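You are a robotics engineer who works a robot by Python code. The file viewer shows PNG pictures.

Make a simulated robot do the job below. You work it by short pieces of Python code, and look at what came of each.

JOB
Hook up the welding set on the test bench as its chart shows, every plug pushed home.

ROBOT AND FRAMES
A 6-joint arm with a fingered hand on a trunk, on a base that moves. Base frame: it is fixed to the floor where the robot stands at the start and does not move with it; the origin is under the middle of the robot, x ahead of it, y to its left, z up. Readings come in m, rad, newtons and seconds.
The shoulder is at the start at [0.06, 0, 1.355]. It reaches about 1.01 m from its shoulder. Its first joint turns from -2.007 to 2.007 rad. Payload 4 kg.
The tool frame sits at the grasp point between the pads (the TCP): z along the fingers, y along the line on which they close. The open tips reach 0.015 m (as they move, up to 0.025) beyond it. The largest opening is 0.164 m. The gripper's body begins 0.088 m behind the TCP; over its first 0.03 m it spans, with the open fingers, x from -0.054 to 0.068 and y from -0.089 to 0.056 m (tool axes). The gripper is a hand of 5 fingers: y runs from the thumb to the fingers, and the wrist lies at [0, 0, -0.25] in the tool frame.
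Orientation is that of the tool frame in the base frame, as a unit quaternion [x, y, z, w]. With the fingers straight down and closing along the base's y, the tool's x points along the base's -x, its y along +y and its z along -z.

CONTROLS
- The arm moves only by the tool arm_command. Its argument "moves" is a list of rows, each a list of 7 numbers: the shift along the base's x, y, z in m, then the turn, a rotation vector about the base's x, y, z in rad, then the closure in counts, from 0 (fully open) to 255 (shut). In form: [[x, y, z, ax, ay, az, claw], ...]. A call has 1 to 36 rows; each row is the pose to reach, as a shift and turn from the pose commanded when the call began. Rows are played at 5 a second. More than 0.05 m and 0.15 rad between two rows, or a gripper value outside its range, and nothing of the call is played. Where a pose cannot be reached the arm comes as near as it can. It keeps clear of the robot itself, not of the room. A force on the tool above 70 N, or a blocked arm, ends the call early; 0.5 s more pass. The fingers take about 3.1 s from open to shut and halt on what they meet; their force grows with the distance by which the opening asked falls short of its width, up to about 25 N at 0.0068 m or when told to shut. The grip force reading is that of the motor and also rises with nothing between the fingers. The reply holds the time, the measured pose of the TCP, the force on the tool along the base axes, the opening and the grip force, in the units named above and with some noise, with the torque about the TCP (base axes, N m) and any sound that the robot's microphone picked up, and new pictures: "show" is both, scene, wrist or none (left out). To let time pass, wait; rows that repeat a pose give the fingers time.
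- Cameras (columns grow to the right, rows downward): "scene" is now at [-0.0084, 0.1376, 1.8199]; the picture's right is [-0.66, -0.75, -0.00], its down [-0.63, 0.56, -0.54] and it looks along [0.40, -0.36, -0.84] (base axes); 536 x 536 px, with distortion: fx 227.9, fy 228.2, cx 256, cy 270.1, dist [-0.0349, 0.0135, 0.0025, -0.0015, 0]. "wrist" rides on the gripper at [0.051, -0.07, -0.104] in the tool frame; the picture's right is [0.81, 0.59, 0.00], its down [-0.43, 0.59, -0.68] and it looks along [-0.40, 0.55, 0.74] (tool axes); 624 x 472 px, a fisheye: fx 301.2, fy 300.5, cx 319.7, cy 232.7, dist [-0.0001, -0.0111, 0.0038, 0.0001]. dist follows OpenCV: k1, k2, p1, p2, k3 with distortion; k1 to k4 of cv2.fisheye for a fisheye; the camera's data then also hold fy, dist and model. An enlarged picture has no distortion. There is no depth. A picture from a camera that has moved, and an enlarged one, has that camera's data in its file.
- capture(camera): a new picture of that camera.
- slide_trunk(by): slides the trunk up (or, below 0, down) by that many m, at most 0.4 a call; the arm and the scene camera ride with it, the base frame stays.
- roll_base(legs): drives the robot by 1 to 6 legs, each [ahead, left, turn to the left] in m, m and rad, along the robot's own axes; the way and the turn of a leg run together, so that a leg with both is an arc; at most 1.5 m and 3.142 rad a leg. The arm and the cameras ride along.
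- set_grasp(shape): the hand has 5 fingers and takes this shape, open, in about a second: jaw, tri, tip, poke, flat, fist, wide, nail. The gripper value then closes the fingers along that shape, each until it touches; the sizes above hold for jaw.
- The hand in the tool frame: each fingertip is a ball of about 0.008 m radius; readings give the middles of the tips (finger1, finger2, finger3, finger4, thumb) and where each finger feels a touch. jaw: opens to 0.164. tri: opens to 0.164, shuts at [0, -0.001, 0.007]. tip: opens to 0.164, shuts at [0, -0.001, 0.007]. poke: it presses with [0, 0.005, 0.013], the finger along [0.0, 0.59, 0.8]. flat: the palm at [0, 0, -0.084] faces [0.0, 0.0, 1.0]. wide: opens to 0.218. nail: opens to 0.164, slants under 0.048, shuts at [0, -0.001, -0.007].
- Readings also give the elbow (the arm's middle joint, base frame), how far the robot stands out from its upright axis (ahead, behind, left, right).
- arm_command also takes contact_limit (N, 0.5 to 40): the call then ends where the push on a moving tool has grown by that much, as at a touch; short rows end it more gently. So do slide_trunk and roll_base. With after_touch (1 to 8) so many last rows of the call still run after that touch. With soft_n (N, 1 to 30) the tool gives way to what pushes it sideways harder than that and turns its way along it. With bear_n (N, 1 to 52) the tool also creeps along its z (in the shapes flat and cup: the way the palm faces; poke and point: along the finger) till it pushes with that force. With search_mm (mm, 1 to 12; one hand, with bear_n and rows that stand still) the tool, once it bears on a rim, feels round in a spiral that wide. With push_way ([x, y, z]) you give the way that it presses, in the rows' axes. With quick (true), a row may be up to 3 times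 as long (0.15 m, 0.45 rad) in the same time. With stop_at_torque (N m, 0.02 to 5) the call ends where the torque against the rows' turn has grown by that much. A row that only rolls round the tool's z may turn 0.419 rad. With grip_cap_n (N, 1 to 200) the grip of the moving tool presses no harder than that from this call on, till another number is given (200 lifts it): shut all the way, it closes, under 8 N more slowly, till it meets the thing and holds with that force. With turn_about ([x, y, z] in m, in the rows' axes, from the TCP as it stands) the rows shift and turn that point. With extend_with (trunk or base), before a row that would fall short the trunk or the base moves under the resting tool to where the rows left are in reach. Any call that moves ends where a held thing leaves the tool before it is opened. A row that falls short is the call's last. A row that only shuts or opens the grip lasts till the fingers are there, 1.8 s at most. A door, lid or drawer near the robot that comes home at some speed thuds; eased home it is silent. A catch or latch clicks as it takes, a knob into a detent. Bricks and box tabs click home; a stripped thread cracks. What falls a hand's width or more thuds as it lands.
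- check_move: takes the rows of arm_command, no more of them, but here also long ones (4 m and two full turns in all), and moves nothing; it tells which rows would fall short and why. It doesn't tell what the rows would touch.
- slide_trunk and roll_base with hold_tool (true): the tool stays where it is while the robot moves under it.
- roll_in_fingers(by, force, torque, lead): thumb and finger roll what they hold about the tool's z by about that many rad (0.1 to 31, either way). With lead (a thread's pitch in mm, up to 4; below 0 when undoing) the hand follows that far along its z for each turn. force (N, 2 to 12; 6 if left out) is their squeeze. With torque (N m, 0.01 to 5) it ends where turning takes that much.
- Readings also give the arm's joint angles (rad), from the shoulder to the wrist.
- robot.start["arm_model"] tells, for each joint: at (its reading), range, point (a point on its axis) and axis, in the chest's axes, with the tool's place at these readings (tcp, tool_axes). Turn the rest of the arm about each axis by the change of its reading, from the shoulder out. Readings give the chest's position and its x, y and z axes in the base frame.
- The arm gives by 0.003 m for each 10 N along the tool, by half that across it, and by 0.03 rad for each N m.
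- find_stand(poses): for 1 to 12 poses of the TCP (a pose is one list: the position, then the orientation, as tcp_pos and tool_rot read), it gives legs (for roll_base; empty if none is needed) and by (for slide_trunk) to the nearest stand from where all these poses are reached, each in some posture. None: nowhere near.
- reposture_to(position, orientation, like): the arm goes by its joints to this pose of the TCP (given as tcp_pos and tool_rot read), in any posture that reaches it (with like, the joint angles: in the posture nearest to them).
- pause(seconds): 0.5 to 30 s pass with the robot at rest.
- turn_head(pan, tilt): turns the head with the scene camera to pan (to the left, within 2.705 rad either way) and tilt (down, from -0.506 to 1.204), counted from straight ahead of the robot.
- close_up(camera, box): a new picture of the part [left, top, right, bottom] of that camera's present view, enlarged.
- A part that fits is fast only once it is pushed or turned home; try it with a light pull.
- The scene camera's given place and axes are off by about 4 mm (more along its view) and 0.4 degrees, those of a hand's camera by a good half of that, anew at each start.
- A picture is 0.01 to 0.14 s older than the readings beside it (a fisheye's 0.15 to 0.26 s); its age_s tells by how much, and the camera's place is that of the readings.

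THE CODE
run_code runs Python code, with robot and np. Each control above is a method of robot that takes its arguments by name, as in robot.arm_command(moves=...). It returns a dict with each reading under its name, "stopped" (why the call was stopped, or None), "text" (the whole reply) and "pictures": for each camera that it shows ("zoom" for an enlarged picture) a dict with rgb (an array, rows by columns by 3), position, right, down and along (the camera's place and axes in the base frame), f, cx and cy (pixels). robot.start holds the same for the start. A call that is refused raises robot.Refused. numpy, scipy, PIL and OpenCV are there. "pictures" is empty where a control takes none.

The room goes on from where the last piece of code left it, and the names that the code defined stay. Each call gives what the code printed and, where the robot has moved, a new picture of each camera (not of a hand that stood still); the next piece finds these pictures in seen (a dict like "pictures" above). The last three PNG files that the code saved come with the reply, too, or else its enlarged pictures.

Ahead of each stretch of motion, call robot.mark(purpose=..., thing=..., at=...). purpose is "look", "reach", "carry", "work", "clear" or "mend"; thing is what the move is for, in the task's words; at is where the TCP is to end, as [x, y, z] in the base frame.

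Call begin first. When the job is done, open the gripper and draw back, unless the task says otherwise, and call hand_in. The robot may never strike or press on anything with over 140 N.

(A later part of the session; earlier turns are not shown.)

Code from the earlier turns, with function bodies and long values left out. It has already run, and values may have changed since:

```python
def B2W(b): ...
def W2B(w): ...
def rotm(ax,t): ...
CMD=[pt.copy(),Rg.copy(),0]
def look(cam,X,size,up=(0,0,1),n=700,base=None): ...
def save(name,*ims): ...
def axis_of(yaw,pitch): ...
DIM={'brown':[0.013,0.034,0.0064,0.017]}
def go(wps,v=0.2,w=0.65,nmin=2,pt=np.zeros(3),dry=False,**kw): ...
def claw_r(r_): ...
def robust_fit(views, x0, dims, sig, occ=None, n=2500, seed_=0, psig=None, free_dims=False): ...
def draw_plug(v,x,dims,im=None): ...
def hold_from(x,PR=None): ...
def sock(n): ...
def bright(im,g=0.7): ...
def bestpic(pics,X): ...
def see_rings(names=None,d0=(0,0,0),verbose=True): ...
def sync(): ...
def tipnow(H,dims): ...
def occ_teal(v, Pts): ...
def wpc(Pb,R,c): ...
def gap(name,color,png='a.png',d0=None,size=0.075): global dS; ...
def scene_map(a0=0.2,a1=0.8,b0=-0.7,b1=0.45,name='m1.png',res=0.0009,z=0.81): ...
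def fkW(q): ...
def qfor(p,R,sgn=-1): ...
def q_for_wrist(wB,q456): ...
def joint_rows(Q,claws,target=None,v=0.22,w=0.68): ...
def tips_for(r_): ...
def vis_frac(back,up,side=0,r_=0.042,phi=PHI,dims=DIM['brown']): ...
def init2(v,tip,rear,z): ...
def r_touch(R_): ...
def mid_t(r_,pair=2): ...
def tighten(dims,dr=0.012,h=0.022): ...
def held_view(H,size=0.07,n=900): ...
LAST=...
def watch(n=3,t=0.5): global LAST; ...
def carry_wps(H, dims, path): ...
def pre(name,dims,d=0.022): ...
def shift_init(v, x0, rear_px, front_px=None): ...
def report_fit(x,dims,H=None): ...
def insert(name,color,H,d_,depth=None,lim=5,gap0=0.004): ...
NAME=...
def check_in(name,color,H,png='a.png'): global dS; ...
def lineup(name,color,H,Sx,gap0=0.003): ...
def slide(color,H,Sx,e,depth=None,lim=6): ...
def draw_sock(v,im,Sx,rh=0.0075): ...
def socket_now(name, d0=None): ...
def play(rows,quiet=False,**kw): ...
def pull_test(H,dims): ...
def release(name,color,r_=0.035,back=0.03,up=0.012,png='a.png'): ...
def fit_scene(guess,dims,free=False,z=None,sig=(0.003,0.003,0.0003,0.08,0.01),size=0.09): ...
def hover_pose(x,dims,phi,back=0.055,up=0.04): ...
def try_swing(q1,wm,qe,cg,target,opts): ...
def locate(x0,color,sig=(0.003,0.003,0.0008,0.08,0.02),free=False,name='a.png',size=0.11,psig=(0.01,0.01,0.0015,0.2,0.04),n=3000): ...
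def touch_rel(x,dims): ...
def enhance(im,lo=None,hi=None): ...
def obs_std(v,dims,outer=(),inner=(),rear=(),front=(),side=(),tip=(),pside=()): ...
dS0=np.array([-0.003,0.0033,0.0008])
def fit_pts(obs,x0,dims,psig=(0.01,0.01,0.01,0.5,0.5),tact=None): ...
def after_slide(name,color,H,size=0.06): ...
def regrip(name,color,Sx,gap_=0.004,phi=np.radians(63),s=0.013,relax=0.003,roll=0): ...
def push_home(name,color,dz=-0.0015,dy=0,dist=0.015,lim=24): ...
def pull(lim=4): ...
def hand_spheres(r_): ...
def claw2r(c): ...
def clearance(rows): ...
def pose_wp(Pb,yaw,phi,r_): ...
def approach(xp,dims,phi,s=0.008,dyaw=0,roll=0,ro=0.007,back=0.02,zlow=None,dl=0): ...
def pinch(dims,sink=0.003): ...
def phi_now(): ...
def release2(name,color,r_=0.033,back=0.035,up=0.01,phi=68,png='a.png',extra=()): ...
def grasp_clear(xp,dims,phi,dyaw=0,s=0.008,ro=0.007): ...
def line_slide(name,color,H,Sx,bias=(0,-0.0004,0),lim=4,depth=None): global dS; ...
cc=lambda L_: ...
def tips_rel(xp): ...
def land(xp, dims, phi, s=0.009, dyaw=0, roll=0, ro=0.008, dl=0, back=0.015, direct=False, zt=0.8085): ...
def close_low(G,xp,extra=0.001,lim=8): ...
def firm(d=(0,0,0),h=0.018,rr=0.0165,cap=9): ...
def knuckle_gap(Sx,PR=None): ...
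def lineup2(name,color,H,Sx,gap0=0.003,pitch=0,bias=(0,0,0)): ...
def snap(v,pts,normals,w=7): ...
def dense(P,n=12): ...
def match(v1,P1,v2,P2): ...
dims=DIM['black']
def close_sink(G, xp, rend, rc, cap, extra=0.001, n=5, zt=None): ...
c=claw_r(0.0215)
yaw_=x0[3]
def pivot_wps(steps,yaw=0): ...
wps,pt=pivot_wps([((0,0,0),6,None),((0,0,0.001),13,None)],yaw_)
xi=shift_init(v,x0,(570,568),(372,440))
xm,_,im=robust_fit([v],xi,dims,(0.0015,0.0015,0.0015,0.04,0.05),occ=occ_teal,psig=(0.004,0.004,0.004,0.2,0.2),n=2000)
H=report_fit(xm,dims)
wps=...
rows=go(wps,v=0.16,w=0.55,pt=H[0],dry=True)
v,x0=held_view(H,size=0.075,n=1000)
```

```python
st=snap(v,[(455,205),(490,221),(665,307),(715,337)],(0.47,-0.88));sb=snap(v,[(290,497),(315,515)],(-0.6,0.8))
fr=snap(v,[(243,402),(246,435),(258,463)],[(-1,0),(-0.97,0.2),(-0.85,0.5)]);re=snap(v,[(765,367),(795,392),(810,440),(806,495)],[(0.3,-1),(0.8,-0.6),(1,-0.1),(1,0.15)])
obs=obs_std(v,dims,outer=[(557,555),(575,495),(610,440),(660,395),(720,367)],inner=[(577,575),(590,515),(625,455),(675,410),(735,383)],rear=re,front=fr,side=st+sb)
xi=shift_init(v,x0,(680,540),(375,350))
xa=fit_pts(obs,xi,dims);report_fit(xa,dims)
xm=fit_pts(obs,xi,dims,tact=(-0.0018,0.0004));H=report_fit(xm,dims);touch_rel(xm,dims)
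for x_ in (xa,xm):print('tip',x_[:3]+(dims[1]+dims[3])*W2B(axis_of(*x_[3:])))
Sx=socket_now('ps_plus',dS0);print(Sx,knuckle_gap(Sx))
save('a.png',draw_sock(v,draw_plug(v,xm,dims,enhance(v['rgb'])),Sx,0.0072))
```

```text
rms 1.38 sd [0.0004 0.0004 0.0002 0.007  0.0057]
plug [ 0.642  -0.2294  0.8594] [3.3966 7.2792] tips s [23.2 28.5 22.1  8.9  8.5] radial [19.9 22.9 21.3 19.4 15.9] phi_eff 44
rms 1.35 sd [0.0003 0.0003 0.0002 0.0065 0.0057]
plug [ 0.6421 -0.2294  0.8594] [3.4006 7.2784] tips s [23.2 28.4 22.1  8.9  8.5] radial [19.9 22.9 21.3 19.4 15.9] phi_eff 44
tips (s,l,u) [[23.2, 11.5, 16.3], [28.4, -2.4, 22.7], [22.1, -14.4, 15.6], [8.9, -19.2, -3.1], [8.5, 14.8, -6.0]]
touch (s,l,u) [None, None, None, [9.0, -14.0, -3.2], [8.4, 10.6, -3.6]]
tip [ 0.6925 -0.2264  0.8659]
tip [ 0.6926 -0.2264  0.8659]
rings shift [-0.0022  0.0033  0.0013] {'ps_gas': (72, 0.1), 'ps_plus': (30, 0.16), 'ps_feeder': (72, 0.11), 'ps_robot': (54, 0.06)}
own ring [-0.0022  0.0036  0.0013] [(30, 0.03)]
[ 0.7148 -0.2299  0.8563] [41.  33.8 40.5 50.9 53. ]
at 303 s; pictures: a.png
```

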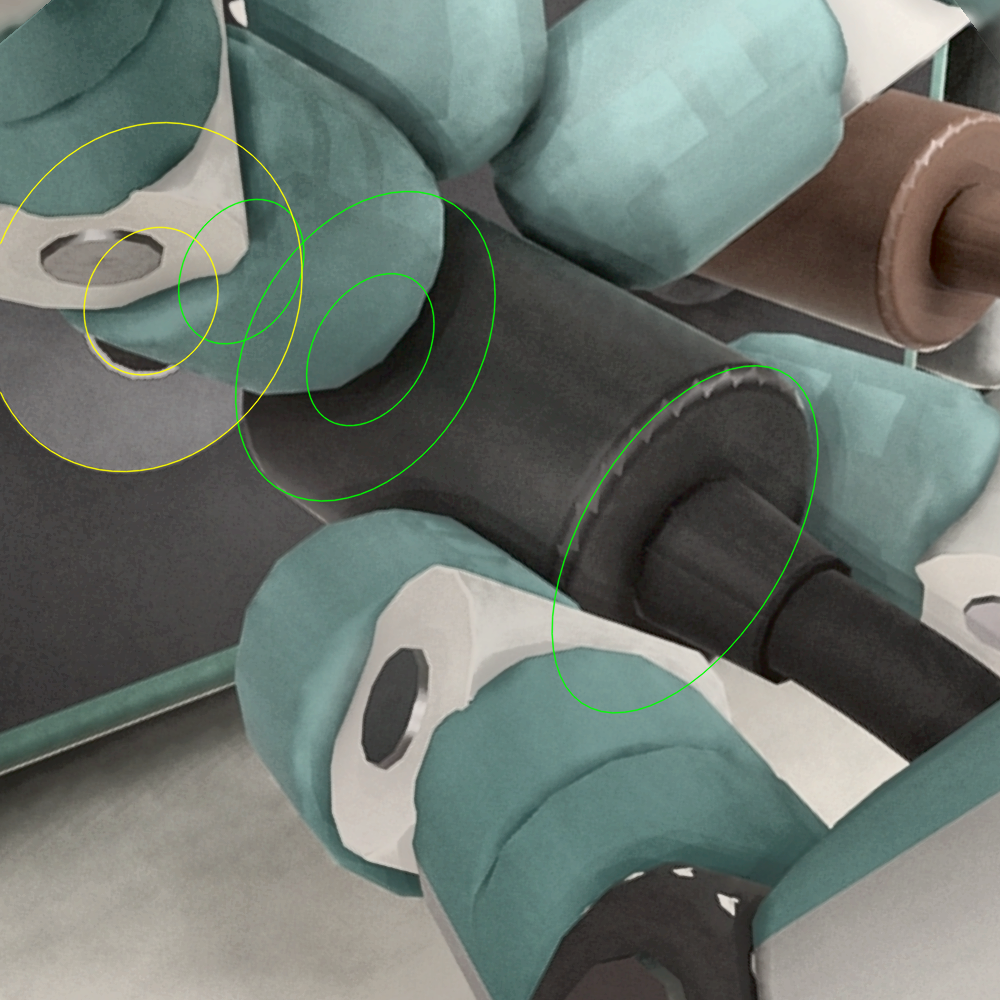

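```python
dS=Sx-sock('ps_plus')
def auto_refit(H,dims,size=0.075,sig=(0.0005,0.0005,0.0005,0.015,0.02),png='a.png',Sx=None,tact=True):
    v,x0=held_view(H,size=size,n=1000)
    xm,_,im=robust_fit([v],x0,dims,sig,occ=occ_teal,psig=(0.0007,0.0007,0.0007,0.03,0.05),n=1200)
    print('change tip',1000*((xm[:3]+(dims[1]+dims[3])*W2B(axis_of(*xm[3:])))-(x0[:3]+(dims[1]+dims[3])*W2B(axis_of(*x0[3:])))),'deg',np.degrees(xm[3:]-x0[3:]))
    I=draw_plug(v,x0,dims,enhance(im[0]))
    if Sx is not None:I=draw_sock(v,I,Sx,dims[2]+0.0008)
    save(png,I);return v,x0,xm
lineup2('ps_plus','black',H,Sx,gap0=0.004,pitch=5)
Sx=socket_now('ps_plus');print('e',tipnow(H,dims)-Sx,knuckle_gap(Sx))
v,x0,xm=auto_refit(H,dims,Sx=Sx)
```

```text
finger gaps at lineup [21.6 13.5 22.7 34.2 34.4]
w 0.041 ff 10.5 F [-0.11, 0.11, -0.62] r [13.7 13.2 13.6 25.9 26.8] z [-0.4 -0.7  0.5  4.8  5. ] ang4 189 touch [0, 0, 0, 1, 1]
rings shift [-0.0023  0.0027  0.0017] {'ps_gas': (72, 0.28), 'ps_feeder': (62, 0.06), 'ps_robot': (57, 0.06)}
own ring [-0.0023  0.0033  0.0017] [(20, 0.02)]
e [-0.0033 -0.0004 -0.0001] [21.  13.  22.  33.4 33.7]
n 20 med err mm 0.05
change tip [ 0.1687 -0.5815 -0.1516] deg [-0.6846 -0.3795]
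at 304 s; pictures: scene, wrist, a.png
```

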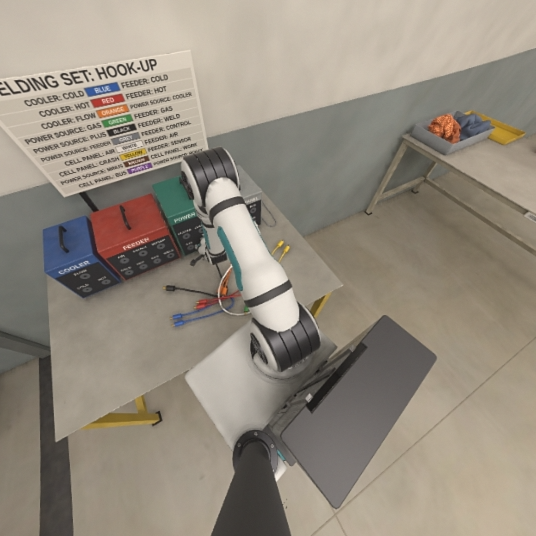

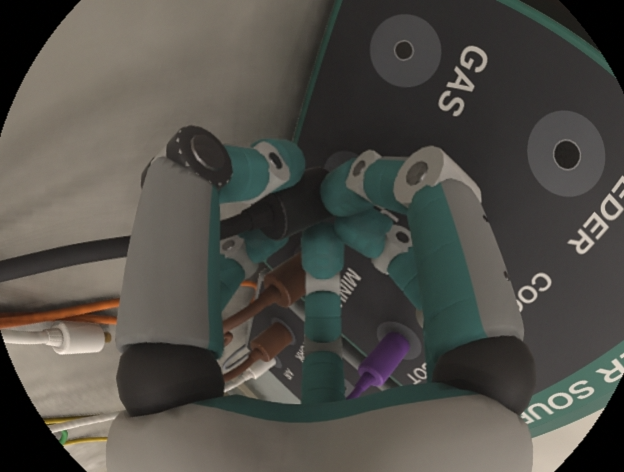

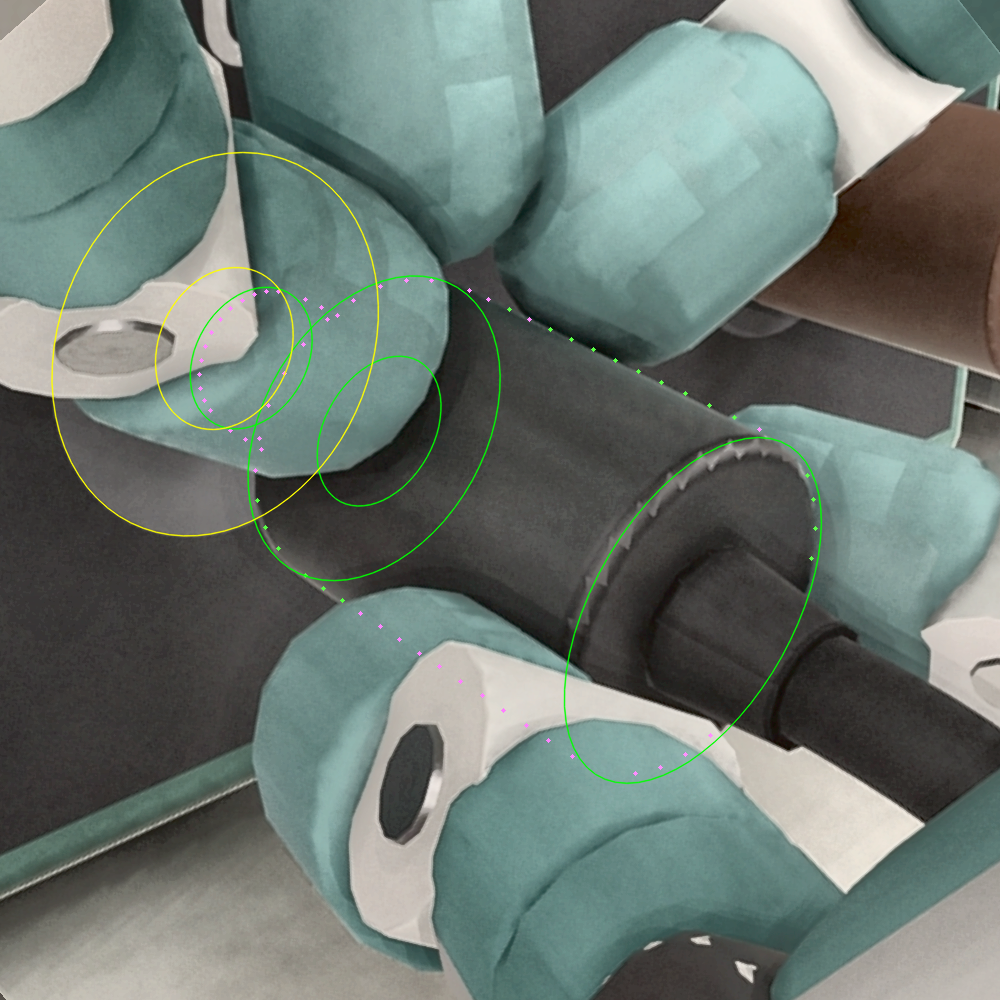

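```python
sync();p0=CMD[0].copy()
r=go([(p0+B2W([0.002,0.0005,0.0001]),CMD[1],CMD[2]),(p0+B2W([0.0095,0.0005,0.0006]),CMD[1],CMD[2])],v=0.012,contact_limit=3,quiet=True)
print('F',W2B(r['wrist_force']),tipnow(H,dims)-Sx)
if r['stopped']:sync()
Sx,v=after_slide('ps_plus','black',H,size=0.075);print(knuckle_gap(Sx))
```

```text
STOPPED stopped in row 5: the force on the tool changed by as much as was asked; the commanded pose now lies on the row's line, as far along as the tool got
F [-1.853   0.5161 -1.6   ] [ 0.0066 -0.0001  0.0003]
w 0.0421 ff 10.8 F [-1.77, 1.31, -1.3] r [13.7 13.2 13.8 25.9 26.8] z [-0.4 -0.7  0.   4.8  5. ] ang4 189 touch [0, 0, 0, 1, 1]
rings shift [-0.0015  0.0036  0.0019] {'ps_gas': (72, 0.19), 'ps_feeder': (72, 0.09), 'ps_robot': (56, 0.05)}
own ring [-0.0015  0.004   0.0018] [(18, 0.02)]
tip-S if unmoved in hand [ 0.0058 -0.0009  0.0001]
[11.8  3.6 12.7 24.3 24.6]
at 307 s; pictures: scene, wrist, a.png
```

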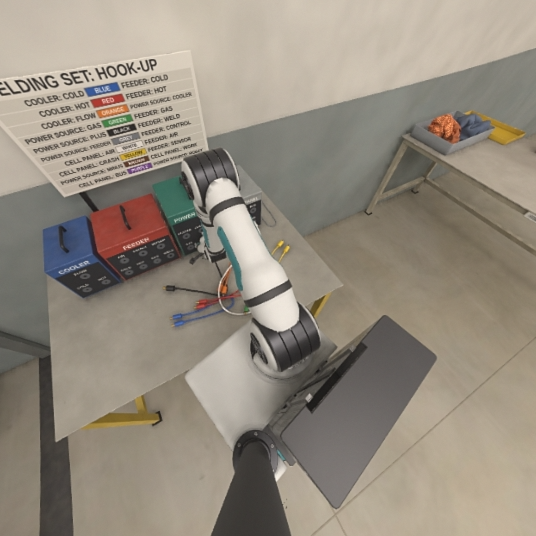

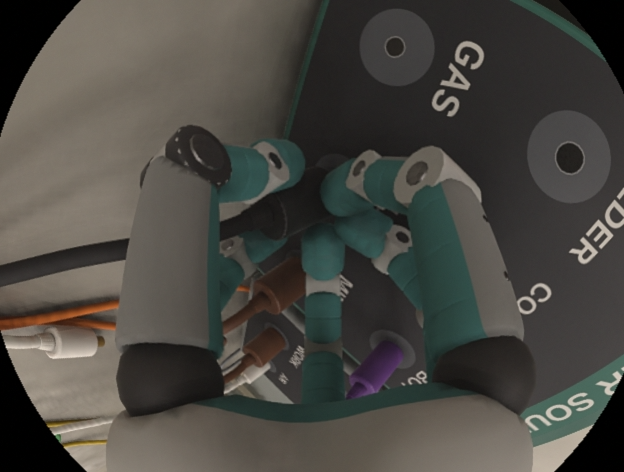

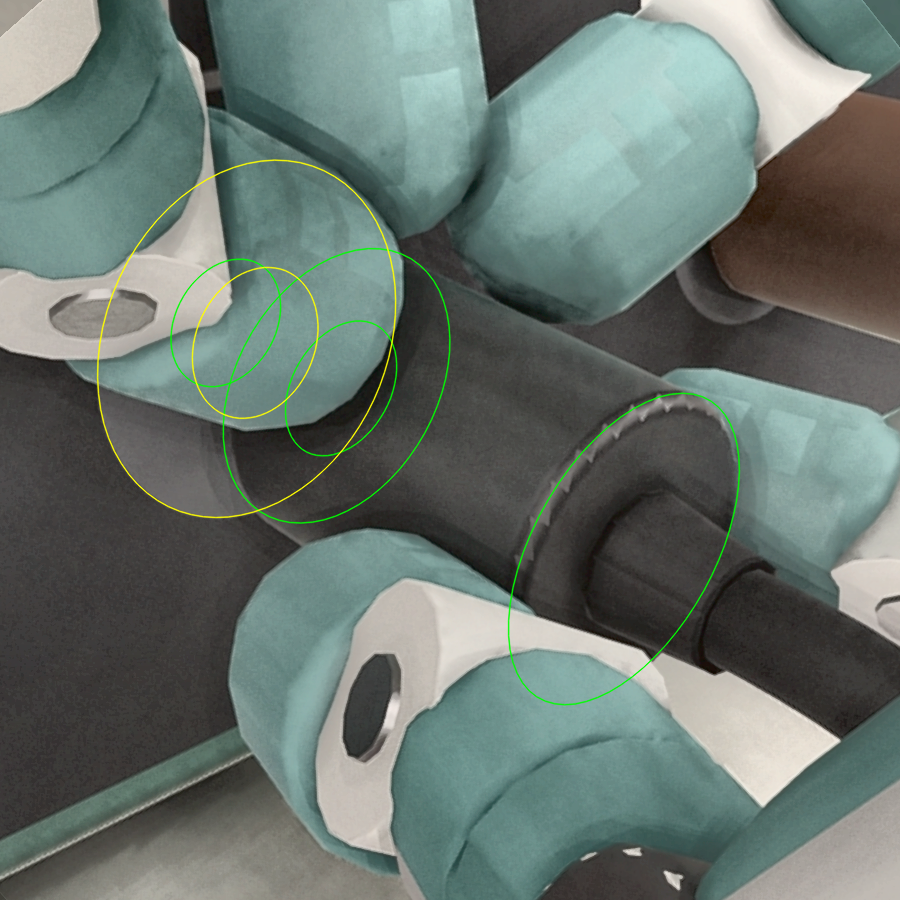

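```python
wps,pt=pivot_wps([((0.0028,0.0003,0.0015),4.5,None),((0.0075,0.0005,0.0028),11,None)])
r=go(wps,v=0.012,w=0.16,pt=pt,contact_limit=7,quiet=True);print('F',W2B(r['wrist_force']))
if r['stopped']:sync()
def seat_view(name,color,gap_guess=0.004,size=0.075):
    dims=DIM[color];watch(1);Sx=socket_now(name);print('finger gaps',knuckle_gap(Sx),'phi',phi_now())
    xg=np.r_[Sx+[-dims[1]-gap_guess,0,0],0,0];v,x0=held_view(hold_from(xg),size=size,n=900)
    xm,_,im=robust_fit([v],x0,dims,(0.003,0.0007,0.0007,0.02,0.03),occ=occ_teal,psig=(0.006,0.001,0.001,0.04,0.05),n=2000)
    print('front-S',xm[:3]+dims[1]*W2B(axis_of(*xm[3:]))-Sx,np.degrees(xm[3:]));touch_rel(xm,dims)
    save('a.png',draw_sock(v,enhance(im[0]),Sx,dims[2]+0.0008));return Sx,xm
Sx,xm=seat_view('ps_plus','black')
```

```text
STOPPED stopped in row 7: the force on the tool changed by as much as was asked; the commanded pose now lies on the row's line, as far along as the tool got
F [-2.9735 -0.4454 -1.3   ]
w 0.0417 ff 11.4 F [-3.03, 1.11, -1.14] r [13.7 13.2 13.8 27.4 27.7] z [-0.4 -0.7  0.   4.3  4.4] ang4 193 touch [0, 0, 0, 1, 1]
rings shift [-0.0023  0.0032  0.0015] {'ps_gas': (72, 0.51), 'ps_minus': (22, 0.75), 'ps_feeder': (64, 0.09), 'ps_robot': (57, 0.25)}
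own ring [-0.0022  0.0041  0.0016] [(20, 0.01)]
finger gaps [12.9  9.6 14.  23.5 22.2] phi 59.38872584900764
n 11 med err mm 0.07
front-S [-0.0092 -0.0003  0.0026] [-0.521   4.9904]
tips (s,l,u) [[19.9, 11.6, 14.8], [24.0, -2.4, 22.0], [19.1, -14.3, 14.7], [7.5, -18.5, -8.7], [8.4, 15.6, -9.9]]
touch (s,l,u) [None, None, None, [9.1, -15.4, -8.9], [8.7, 10.6, -8.8]]
at 309 s; pictures: scene, wrist, a.png
```

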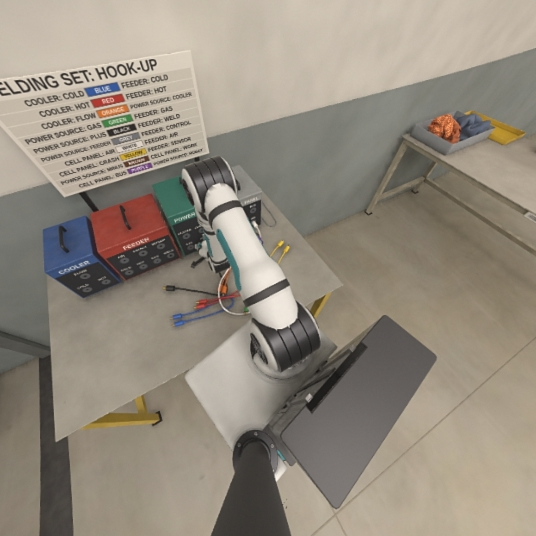

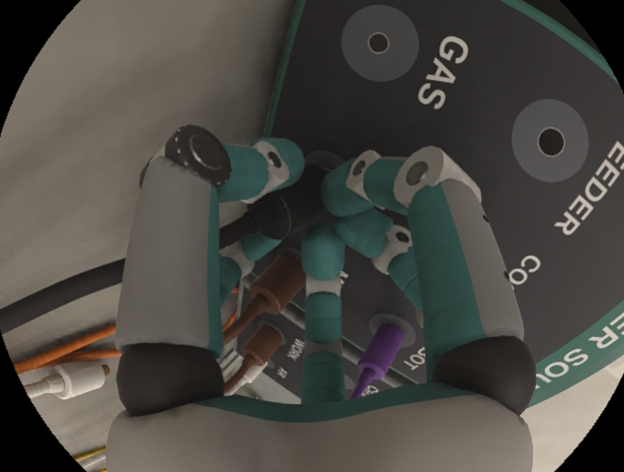

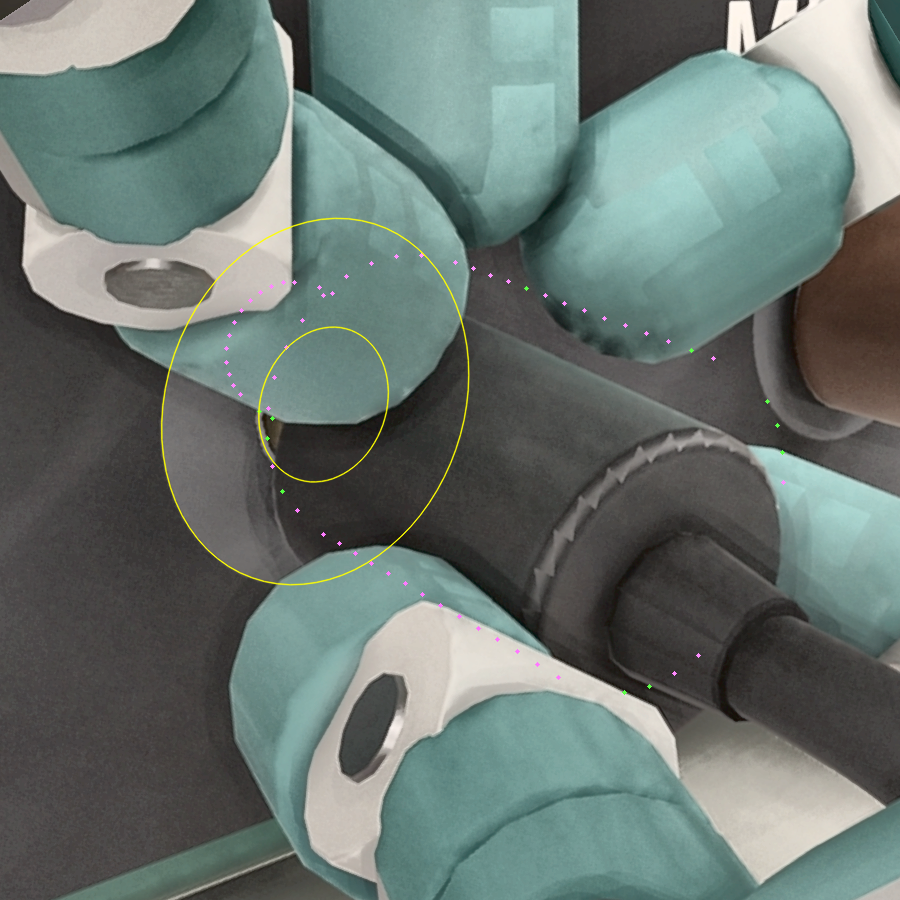

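```python
v,x0=held_view(hold_from(np.r_[Sx+[-dims[1]-0.004,0,0],0,0]),size=0.075,n=900)
obs=obs_std(v,dims,outer=[(525,590),(543,535),(580,480),(630,443),(680,428)],inner=[(540,615),(555,550),(592,493),(640,458),(690,443)],rear=[(735,437),(768,475),(780,525),(776,575),(695,715)],front=[(281,430),(273,480),(283,535),(300,562)],side=[(468,316),(550,355),(620,388),(690,422)])
xi=shift_init(v,np.r_[Sx+[-dims[1]-0.008,0,-0.002],0,0.04],(655,585),(385,445))
xm=fit_pts(obs,xi,dims,tact=(-0.0018,0.0006));H=report_fit(xm,dims);touch_rel(xm,dims);print('front-S',xm[:3]+dims[1]*W2B(axis_of(*xm[3:]))-Sx,'tip-S',tipnow(H,dims)-Sx)
save('a.png',draw_sock(v,draw_plug(v,xm,dims,enhance(v['rgb'])),Sx,0.0072))
```

```text
rms 1.49 sd [0.0003 0.0003 0.0001 0.0057 0.0061]
plug [ 0.6714 -0.2286  0.8515] [-2.61    4.7385] tips s [20.1 24.7 20.2  8.9  8.6] radial [22.8 26.9 24.2 19.3 16. ] phi_eff 55
tips (s,l,u) [[20.1, 11.5, 19.6], [24.7, -2.3, 26.8], [20.2, -14.4, 19.4], [8.9, -18.9, -4.0], [8.6, 15.2, -5.1]]
touch (s,l,u) [None, None, None, [10.4, -15.8, -4.2], [9.0, 10.2, -4.1]]
front-S [-0.0095 -0.0007 -0.0022] tip-S [ 0.0074 -0.0015 -0.0008]
at 309 s; pictures: a.png
```

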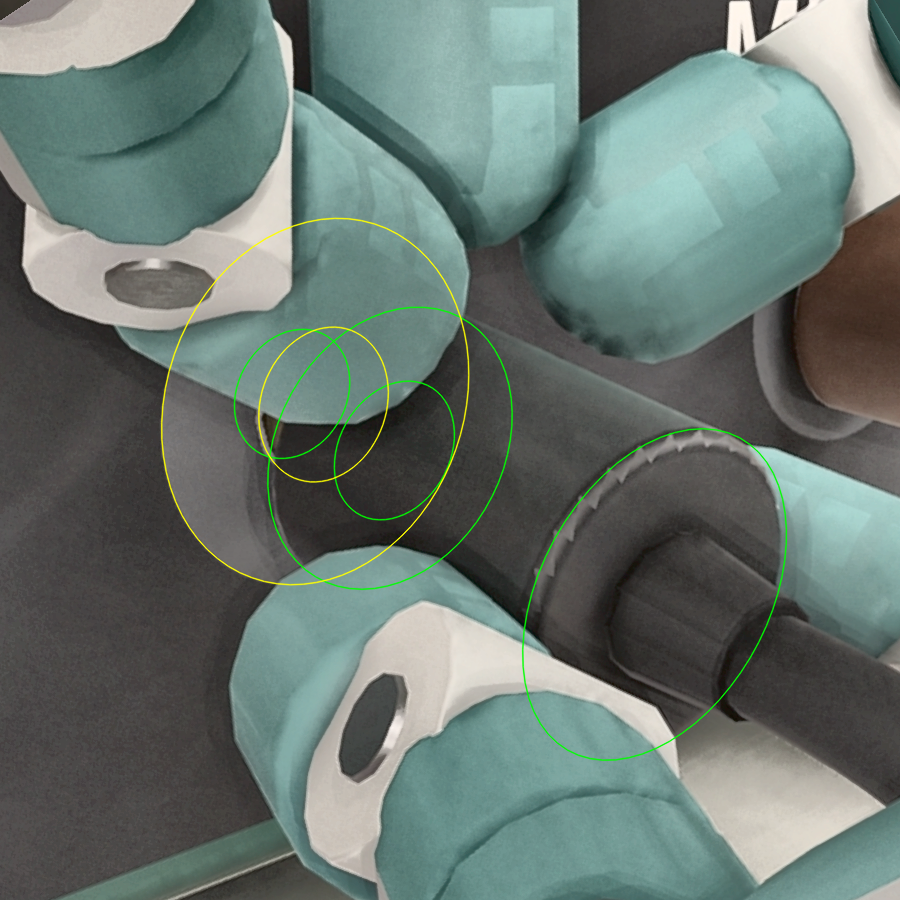

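```python
wps,pt=pivot_wps([((0.001,0,0.0028),1,None),((0.0075,0,0.0038),2.5,None)])
r=go(wps,v=0.012,w=0.16,pt=pt,contact_limit=8,quiet=True);print('F',W2B(r['wrist_force']))
if r['stopped']:sync()
watch(1);Sx=socket_now('ps_plus');print('finger gaps',knuckle_gap(Sx),'tip-S if unmoved',tipnow(H,dims)-Sx)
v,x0=held_view(H,size=0.075,n=900);save('a.png',draw_sock(v,draw_plug(v,x0,dims,enhance(v['rgb'])),Sx,0.0072))
```

```text
F [-6.6336  1.3135 -2.4   ]
w 0.0422 ff 10.8 F [-6.54, 1.87, -3.06] r [13.7 13.2 13.8 27.4 27.7] z [-0.4 -0.7  0.   4.3  4.4] ang4 193 touch [0, 0, 0, 1, 1]
rings shift [-0.0026  0.0037  0.0015] {'ps_gas': (72, 0.11), 'ps_feeder': (72, 0.1), 'ps_robot': (56, 0.06)}
own ring [-0.0027  0.0041  0.0015] [(19, 0.02)]
finger gaps [ 9.4  6.4 10.4 19.  17.7] tip-S if unmoved [ 0.0116 -0.0018  0.004 ]
at 311 s; pictures: scene, wrist, a.png
```

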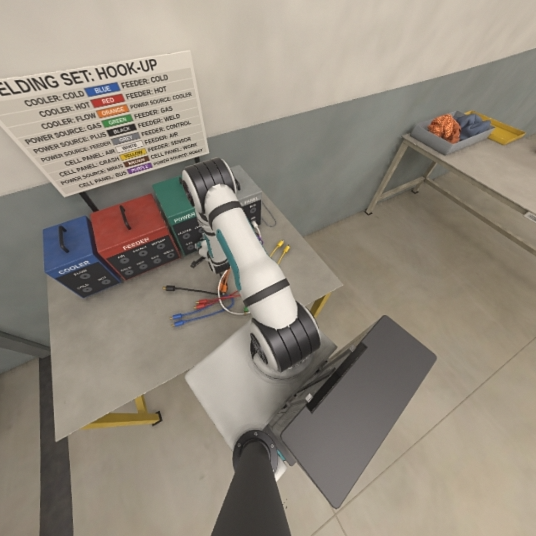

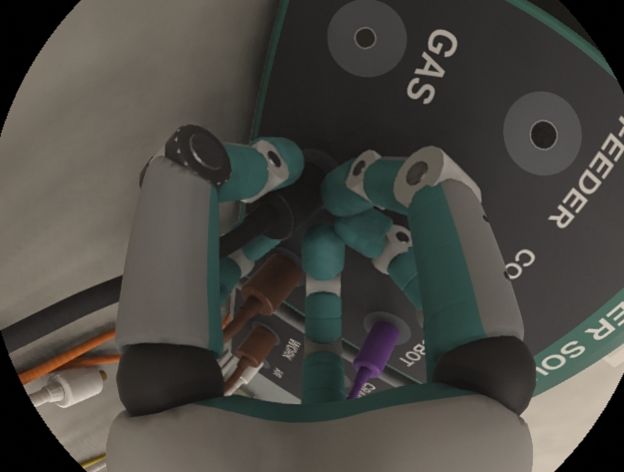

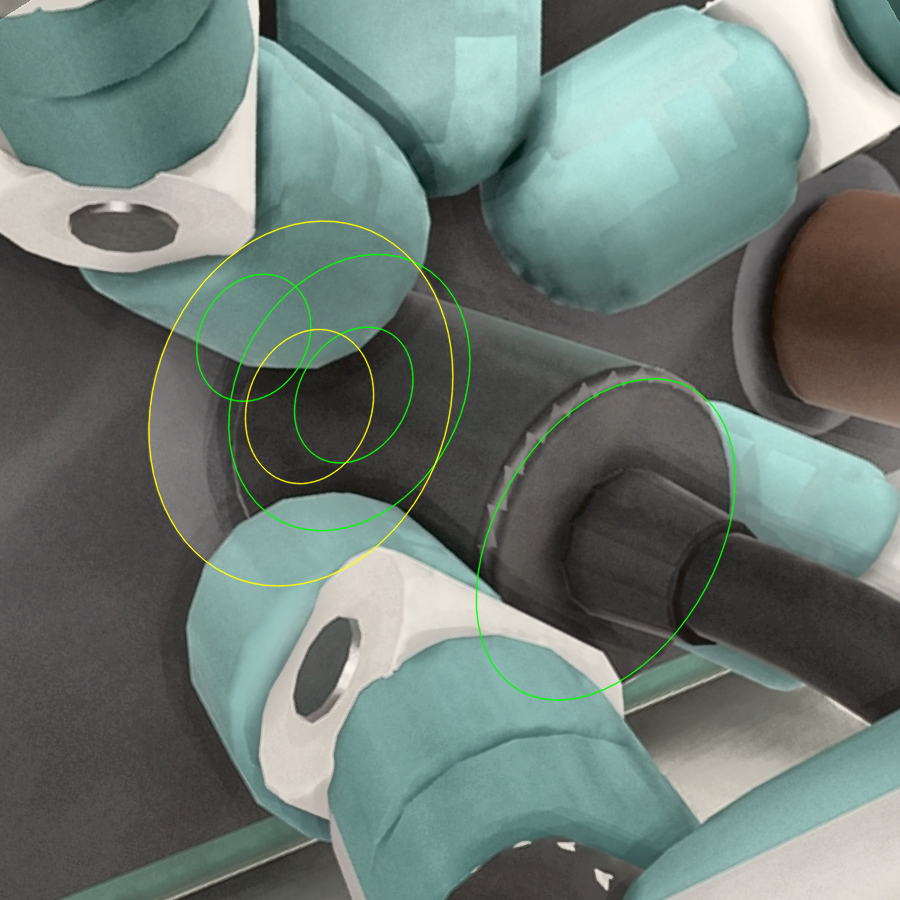

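```python
robot.mark(purpose='work',thing='push black plug home in %s'%NAME['ps_plus'],at=(CMD[0]+B2W([0.0055,0,0])).tolist())
c=claw_r(0.011)
play([np.r_[B2W([0,0.0005,-0.001]),0,0,0,c],np.r_[B2W([0,0.001,-0.002]),0,0,0,c],np.r_[B2W([0,0.001,-0.002]),0,0,0,c]],grip_cap_n=200,quiet=True);watch(1)
ok=push_home('ps_plus','black',dz=-0.0007,dist=0.013,lim=19)
watch(1);Sx=socket_now('ps_plus');print('finger gaps',knuckle_gap(Sx),'tip-S if unmoved',tipnow(H,dims)-Sx)
v,x0=held_view(H,size=0.075,n=900);save('a.png',draw_sock(v,draw_plug(v,x0,dims,enhance(v['rgb'])),Sx,0.0072))
```

```text
w 0.0403 ff 24.9 F [-8.01, 1.4, -1.21] r [ 8.8  8.3 11.1 26.1 25.7] z [-1.6 -3.  -2.2  4.8  5.4] ang4 190 touch [1, 0, 1, 1, 1]
>> heard: snap
push F [-12.0945   6.1589   8.4   ] advanced [0.0098 0.0007 0.0005] snap
w 0.0361 ff 25.1 F [-10.41, 9.39, 9.3] r [ 7.3  8.   6.7 17.5 20. ] z [-3.8 -3.  -3.5 -1.   3.2] ang4 161 touch [1, 1, 0, 0, 1]
rings shift [-0.0021  0.0026 -0.0004] {'ps_gas': (72, 0.18), 'ps_feeder': (72, 0.08), 'ps_robot': (57, 0.04)}
own ring [-0.002   0.0034 -0.0012] [(2, 0.02)]
finger gaps [ 3.5 -1.7  1.7  3.5  3.1] tip-S if unmoved [0.0244 0.0018 0.0057]
at 315 s; pictures: scene, wrist, a.png
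```

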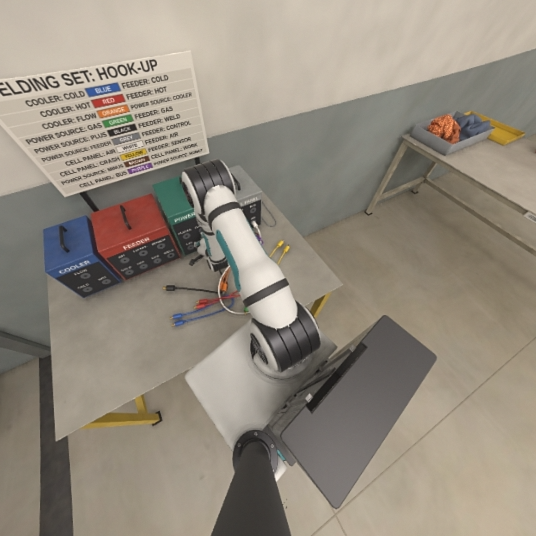

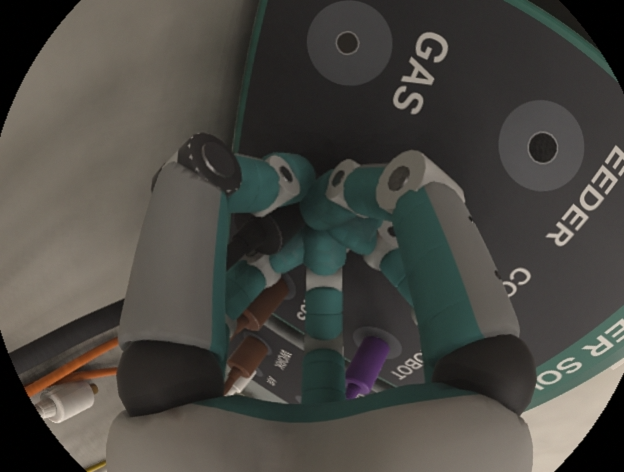

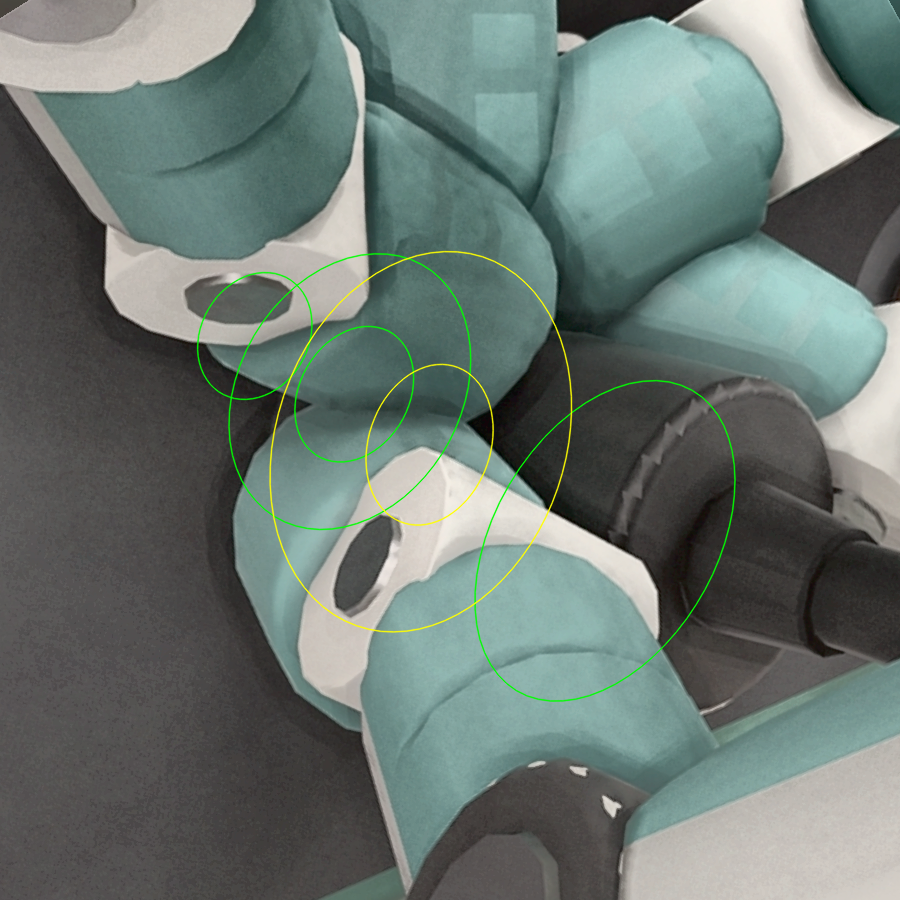

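```python
robot.mark(purpose='clear',thing='black plug in %s'%NAME['ps_plus'],at=(CMD[0]+B2W([-0.045,0,0.015])).tolist())
p0=CMD[0].copy()
go([(p0+B2W([-0.009,0.001,0.002]),CMD[1],claw_r(0.014)),(p0+B2W([-0.024,0.001,0.003]),CMD[1],claw_r(0.031)),(p0+B2W([-0.052,0,0.012]),CMD[1],claw_r(0.04))],v=0.05,quiet=True,grip_cap_n=5);watch(1)
_=gap('ps_plus','black',d0=dS0)
L=scene_map(0.3,0.8,-0.5,0.4)
```

```text
w 0.0645 ff 0.0 F [0.0, 0.19, -0.06] r [40.7 40.4 40.4 39.9 40.5] z [6.2 6.4 5.2 7.  6.1] ang4 197 touch []
rings shift [-0.0039  0.0026  0.0013] {'ps_gas': (72, 0.05), 'ps_plus': (55, 0.17), 'ps_minus': (50, 0.11), 'ps_feeder': (63, 0.19), 'ps_robot': (57, 0.2)}
n 38 med err mm 0.10
ps_plus black front of body minus socket [0.0003 0.0014 0.0003] angles [2.1386 2.9685]
at 317 s; pictures: scene, wrist, a.png, m1.png
```

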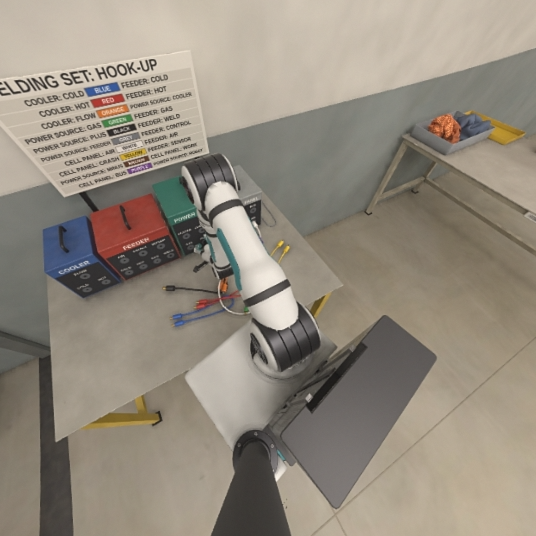

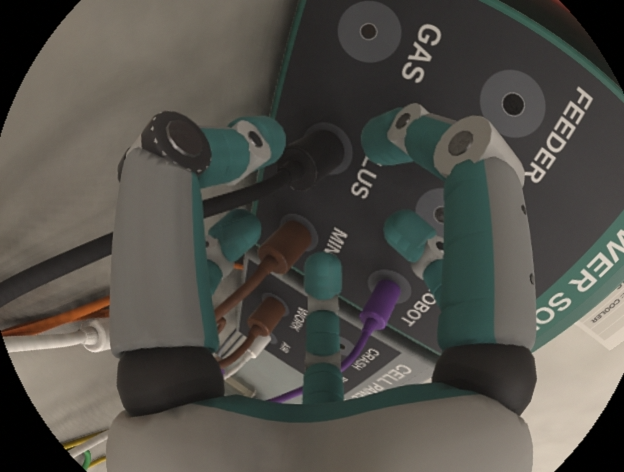

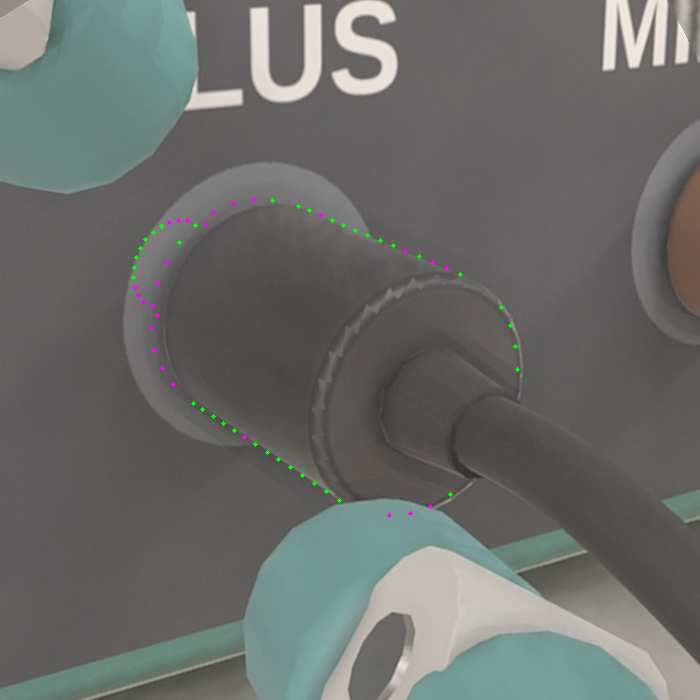

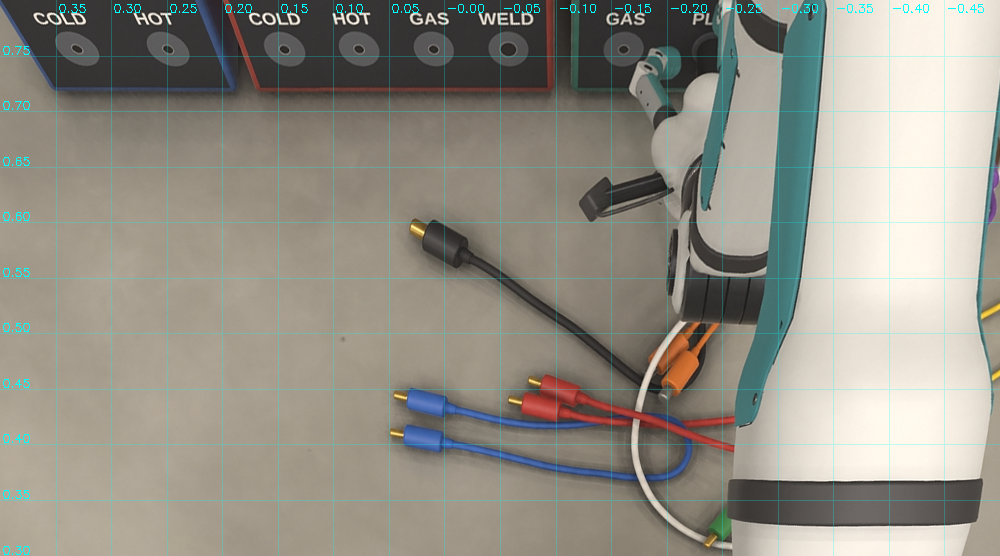

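```python
Sx=socket_now('ps_plus',dS0);v=look('wrist',B2W(Sx+[-0.02,0,0]),0.075,n=700)
obs=obs_std(v,dims,outer=[(309,420),(316,375),(340,328),(375,295),(420,275)],inner=[(325,430),(332,378),(355,335),(388,303),(430,285)],rear=[(470,281),(502,306),(520,350),(521,390),(470,485)],front=[(163,325),(175,270),(210,225),(255,204),(172,375)],side=[(320,214),(400,248),(230,428),(300,475)])
xm=fit_pts(obs,np.r_[Sx+[-0.034,0,0],0,0],dims,psig=(0.005,0.002,0.002,0.05,0.05));print('front-S',xm[:3]+dims[1]*W2B(axis_of(*xm[3:]))-Sx,np.degrees(xm[3:]))
xs,_,im=fit_scene((0.581,0.0,52),dims);print(xs,np.degrees(xs[3]))
save('a.png',draw_sock(v,draw_plug(v,np.r_[Sx+[-0.034,0,0],0,0],dims,enhance(v['rgb'])),Sx,0.0072),im)
```

```text
rings shift [-0.0039  0.0026  0.0013] {'ps_gas': (72, 0.05), 'ps_plus': (55, 0.16), 'ps_minus': (50, 0.13), 'ps_feeder': (63, 0.19), 'ps_robot': (57, 0.2)}
own ring [-0.0044  0.003   0.0014] [(54, 0.02)]
rms 0.88 sd [0.0005 0.0003 0.0002 0.0052 0.0048]
front-S [-0.0004  0.0004 -0.0003] [0.2109 1.855 ]
n 73 med err mm 0.11
[ 0.5699 -0.0155  0.8129  1.0404 -0.0142] 59.60788436596532
at 317 s; pictures: a.png
```

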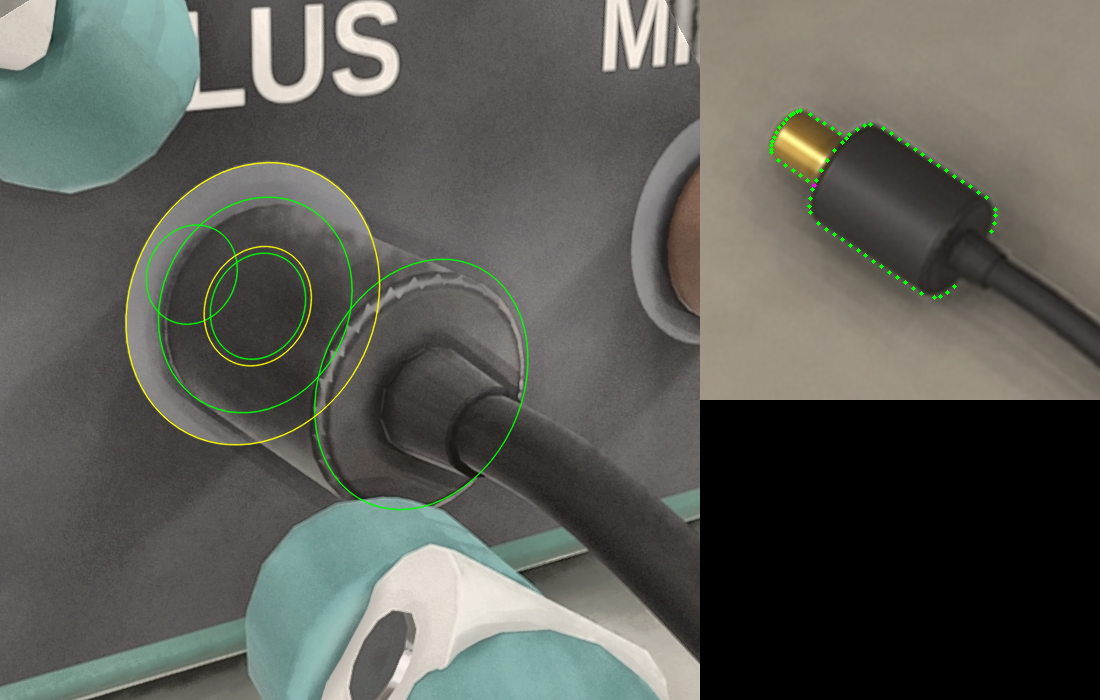

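```python
xs[:3]+=[-0.002,0.003,0];xs[4]=0
hp=hover_pose(xs,dims,np.radians(49),back=0.045,up=0.04)
sync()
wps=[(CMD[0]+B2W([-0.03,0.012,0.028]),CMD[1],CMD[2]),pose_wp((0.565,-0.11,0.885),38,53,0.041),hp]
rows=go(wps,v=0.2,w=0.65,dry=True);print(clearance(rows).min(0))
robot.mark(purpose='reach',thing='second black plug',at=B2W(xs[:3]).tolist())
go(wps,v=0.2,w=0.65,quiet=True,grip_cap_n=200);watch(1)
xp,v=locate(xs,'black')
```

```text
rows 11 maxerr 8.088273808565327e-06 margins [1.7171 1.1031 0.2516 1.7756 0.3077 2.2098] min|q6| 0.7848631598043166 end [ 0.1513  0.8697  2.1308 -1.0868 -0.7849  0.7922]
[0.0413 0.0325]
w 0.0681 ff 0.1 F [-0.14, -0.08, 0.09] r [42.4 42.5 42.7 41.  42.3] z [6.8 6.2 6.3 6.3 5.8] ang4 198 touch []
n 49 med err mm 0.03
black [ 0.5692 -0.0131  0.813 ] [60.7808  0.4194] [0.013  0.034  0.0064 0.017 ]
at 320 s; pictures: scene, wrist, a.png
```

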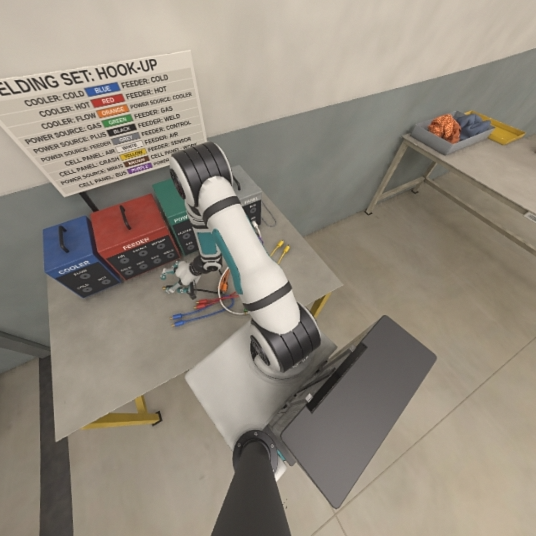

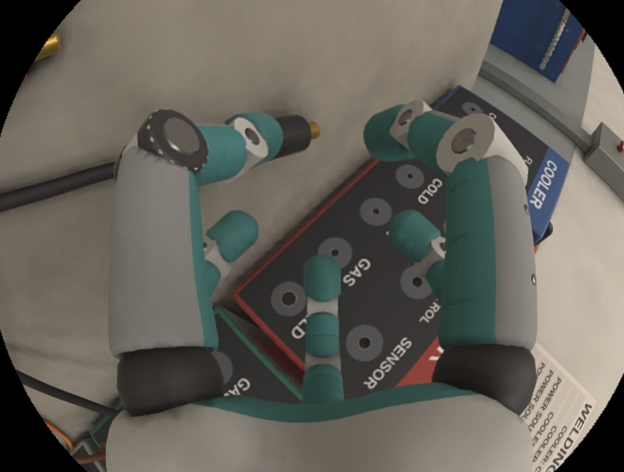

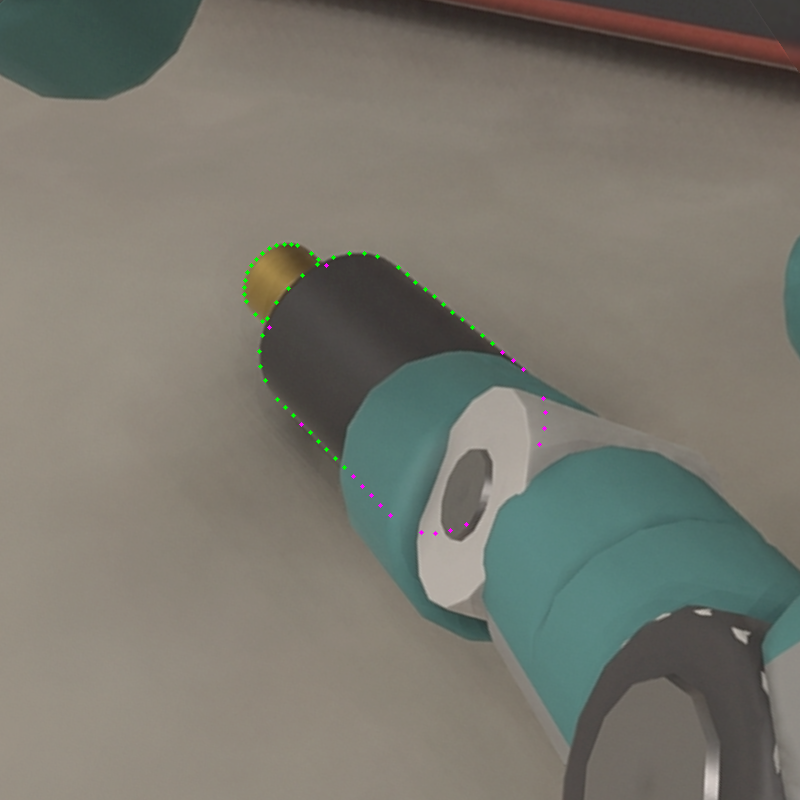

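```python
xp[4]=0
G=land(xp,dims,np.radians(49),s=0.0085,ro=0.006,zt=0.8075)
close_sink(G,xp,0.028,0.017,11,extra=0.002,n=7)
H=hold_from(xp);v,x0=held_view(H,size=0.09,n=900);save('a.png',draw_plug(v,x0,dims,enhance(v['rgb'])))
```

```text
STOPPED stopped in row 4: the force on the tool changed by as much as was asked; the commanded pose now lies on the row's line, as far along as the tool got
tips (s,l,z) [[6.3, -25.5, 807.9], [6.0, 21.0, 809.1]] r [40.4 39.3 41.2 39.7 39.1] F [-0.3, 0.0, 1.7] touch z [None, None, None, None, np.float64(798.8)]
w 0.0364 ff 7.7 F [0.16, -0.5, 0.2] r [11.  10.3 12.3 29.2 27.9] z [3.3 2.  3.2 3.9 5.7] ang4 190 touch [0, 0, 0, 1, 1]
tips (s,l,z) [[11.4, -22.5, 811.1], [11.7, 14.6, 808.9]] r [11.  10.3 12.3 29.2 27.9] F [-0.7, -0.5, 0.3] touch z [None, None, None, np.float64(811.3), np.float64(809.7)]
at 326 s; pictures: scene, wrist, a.png
```

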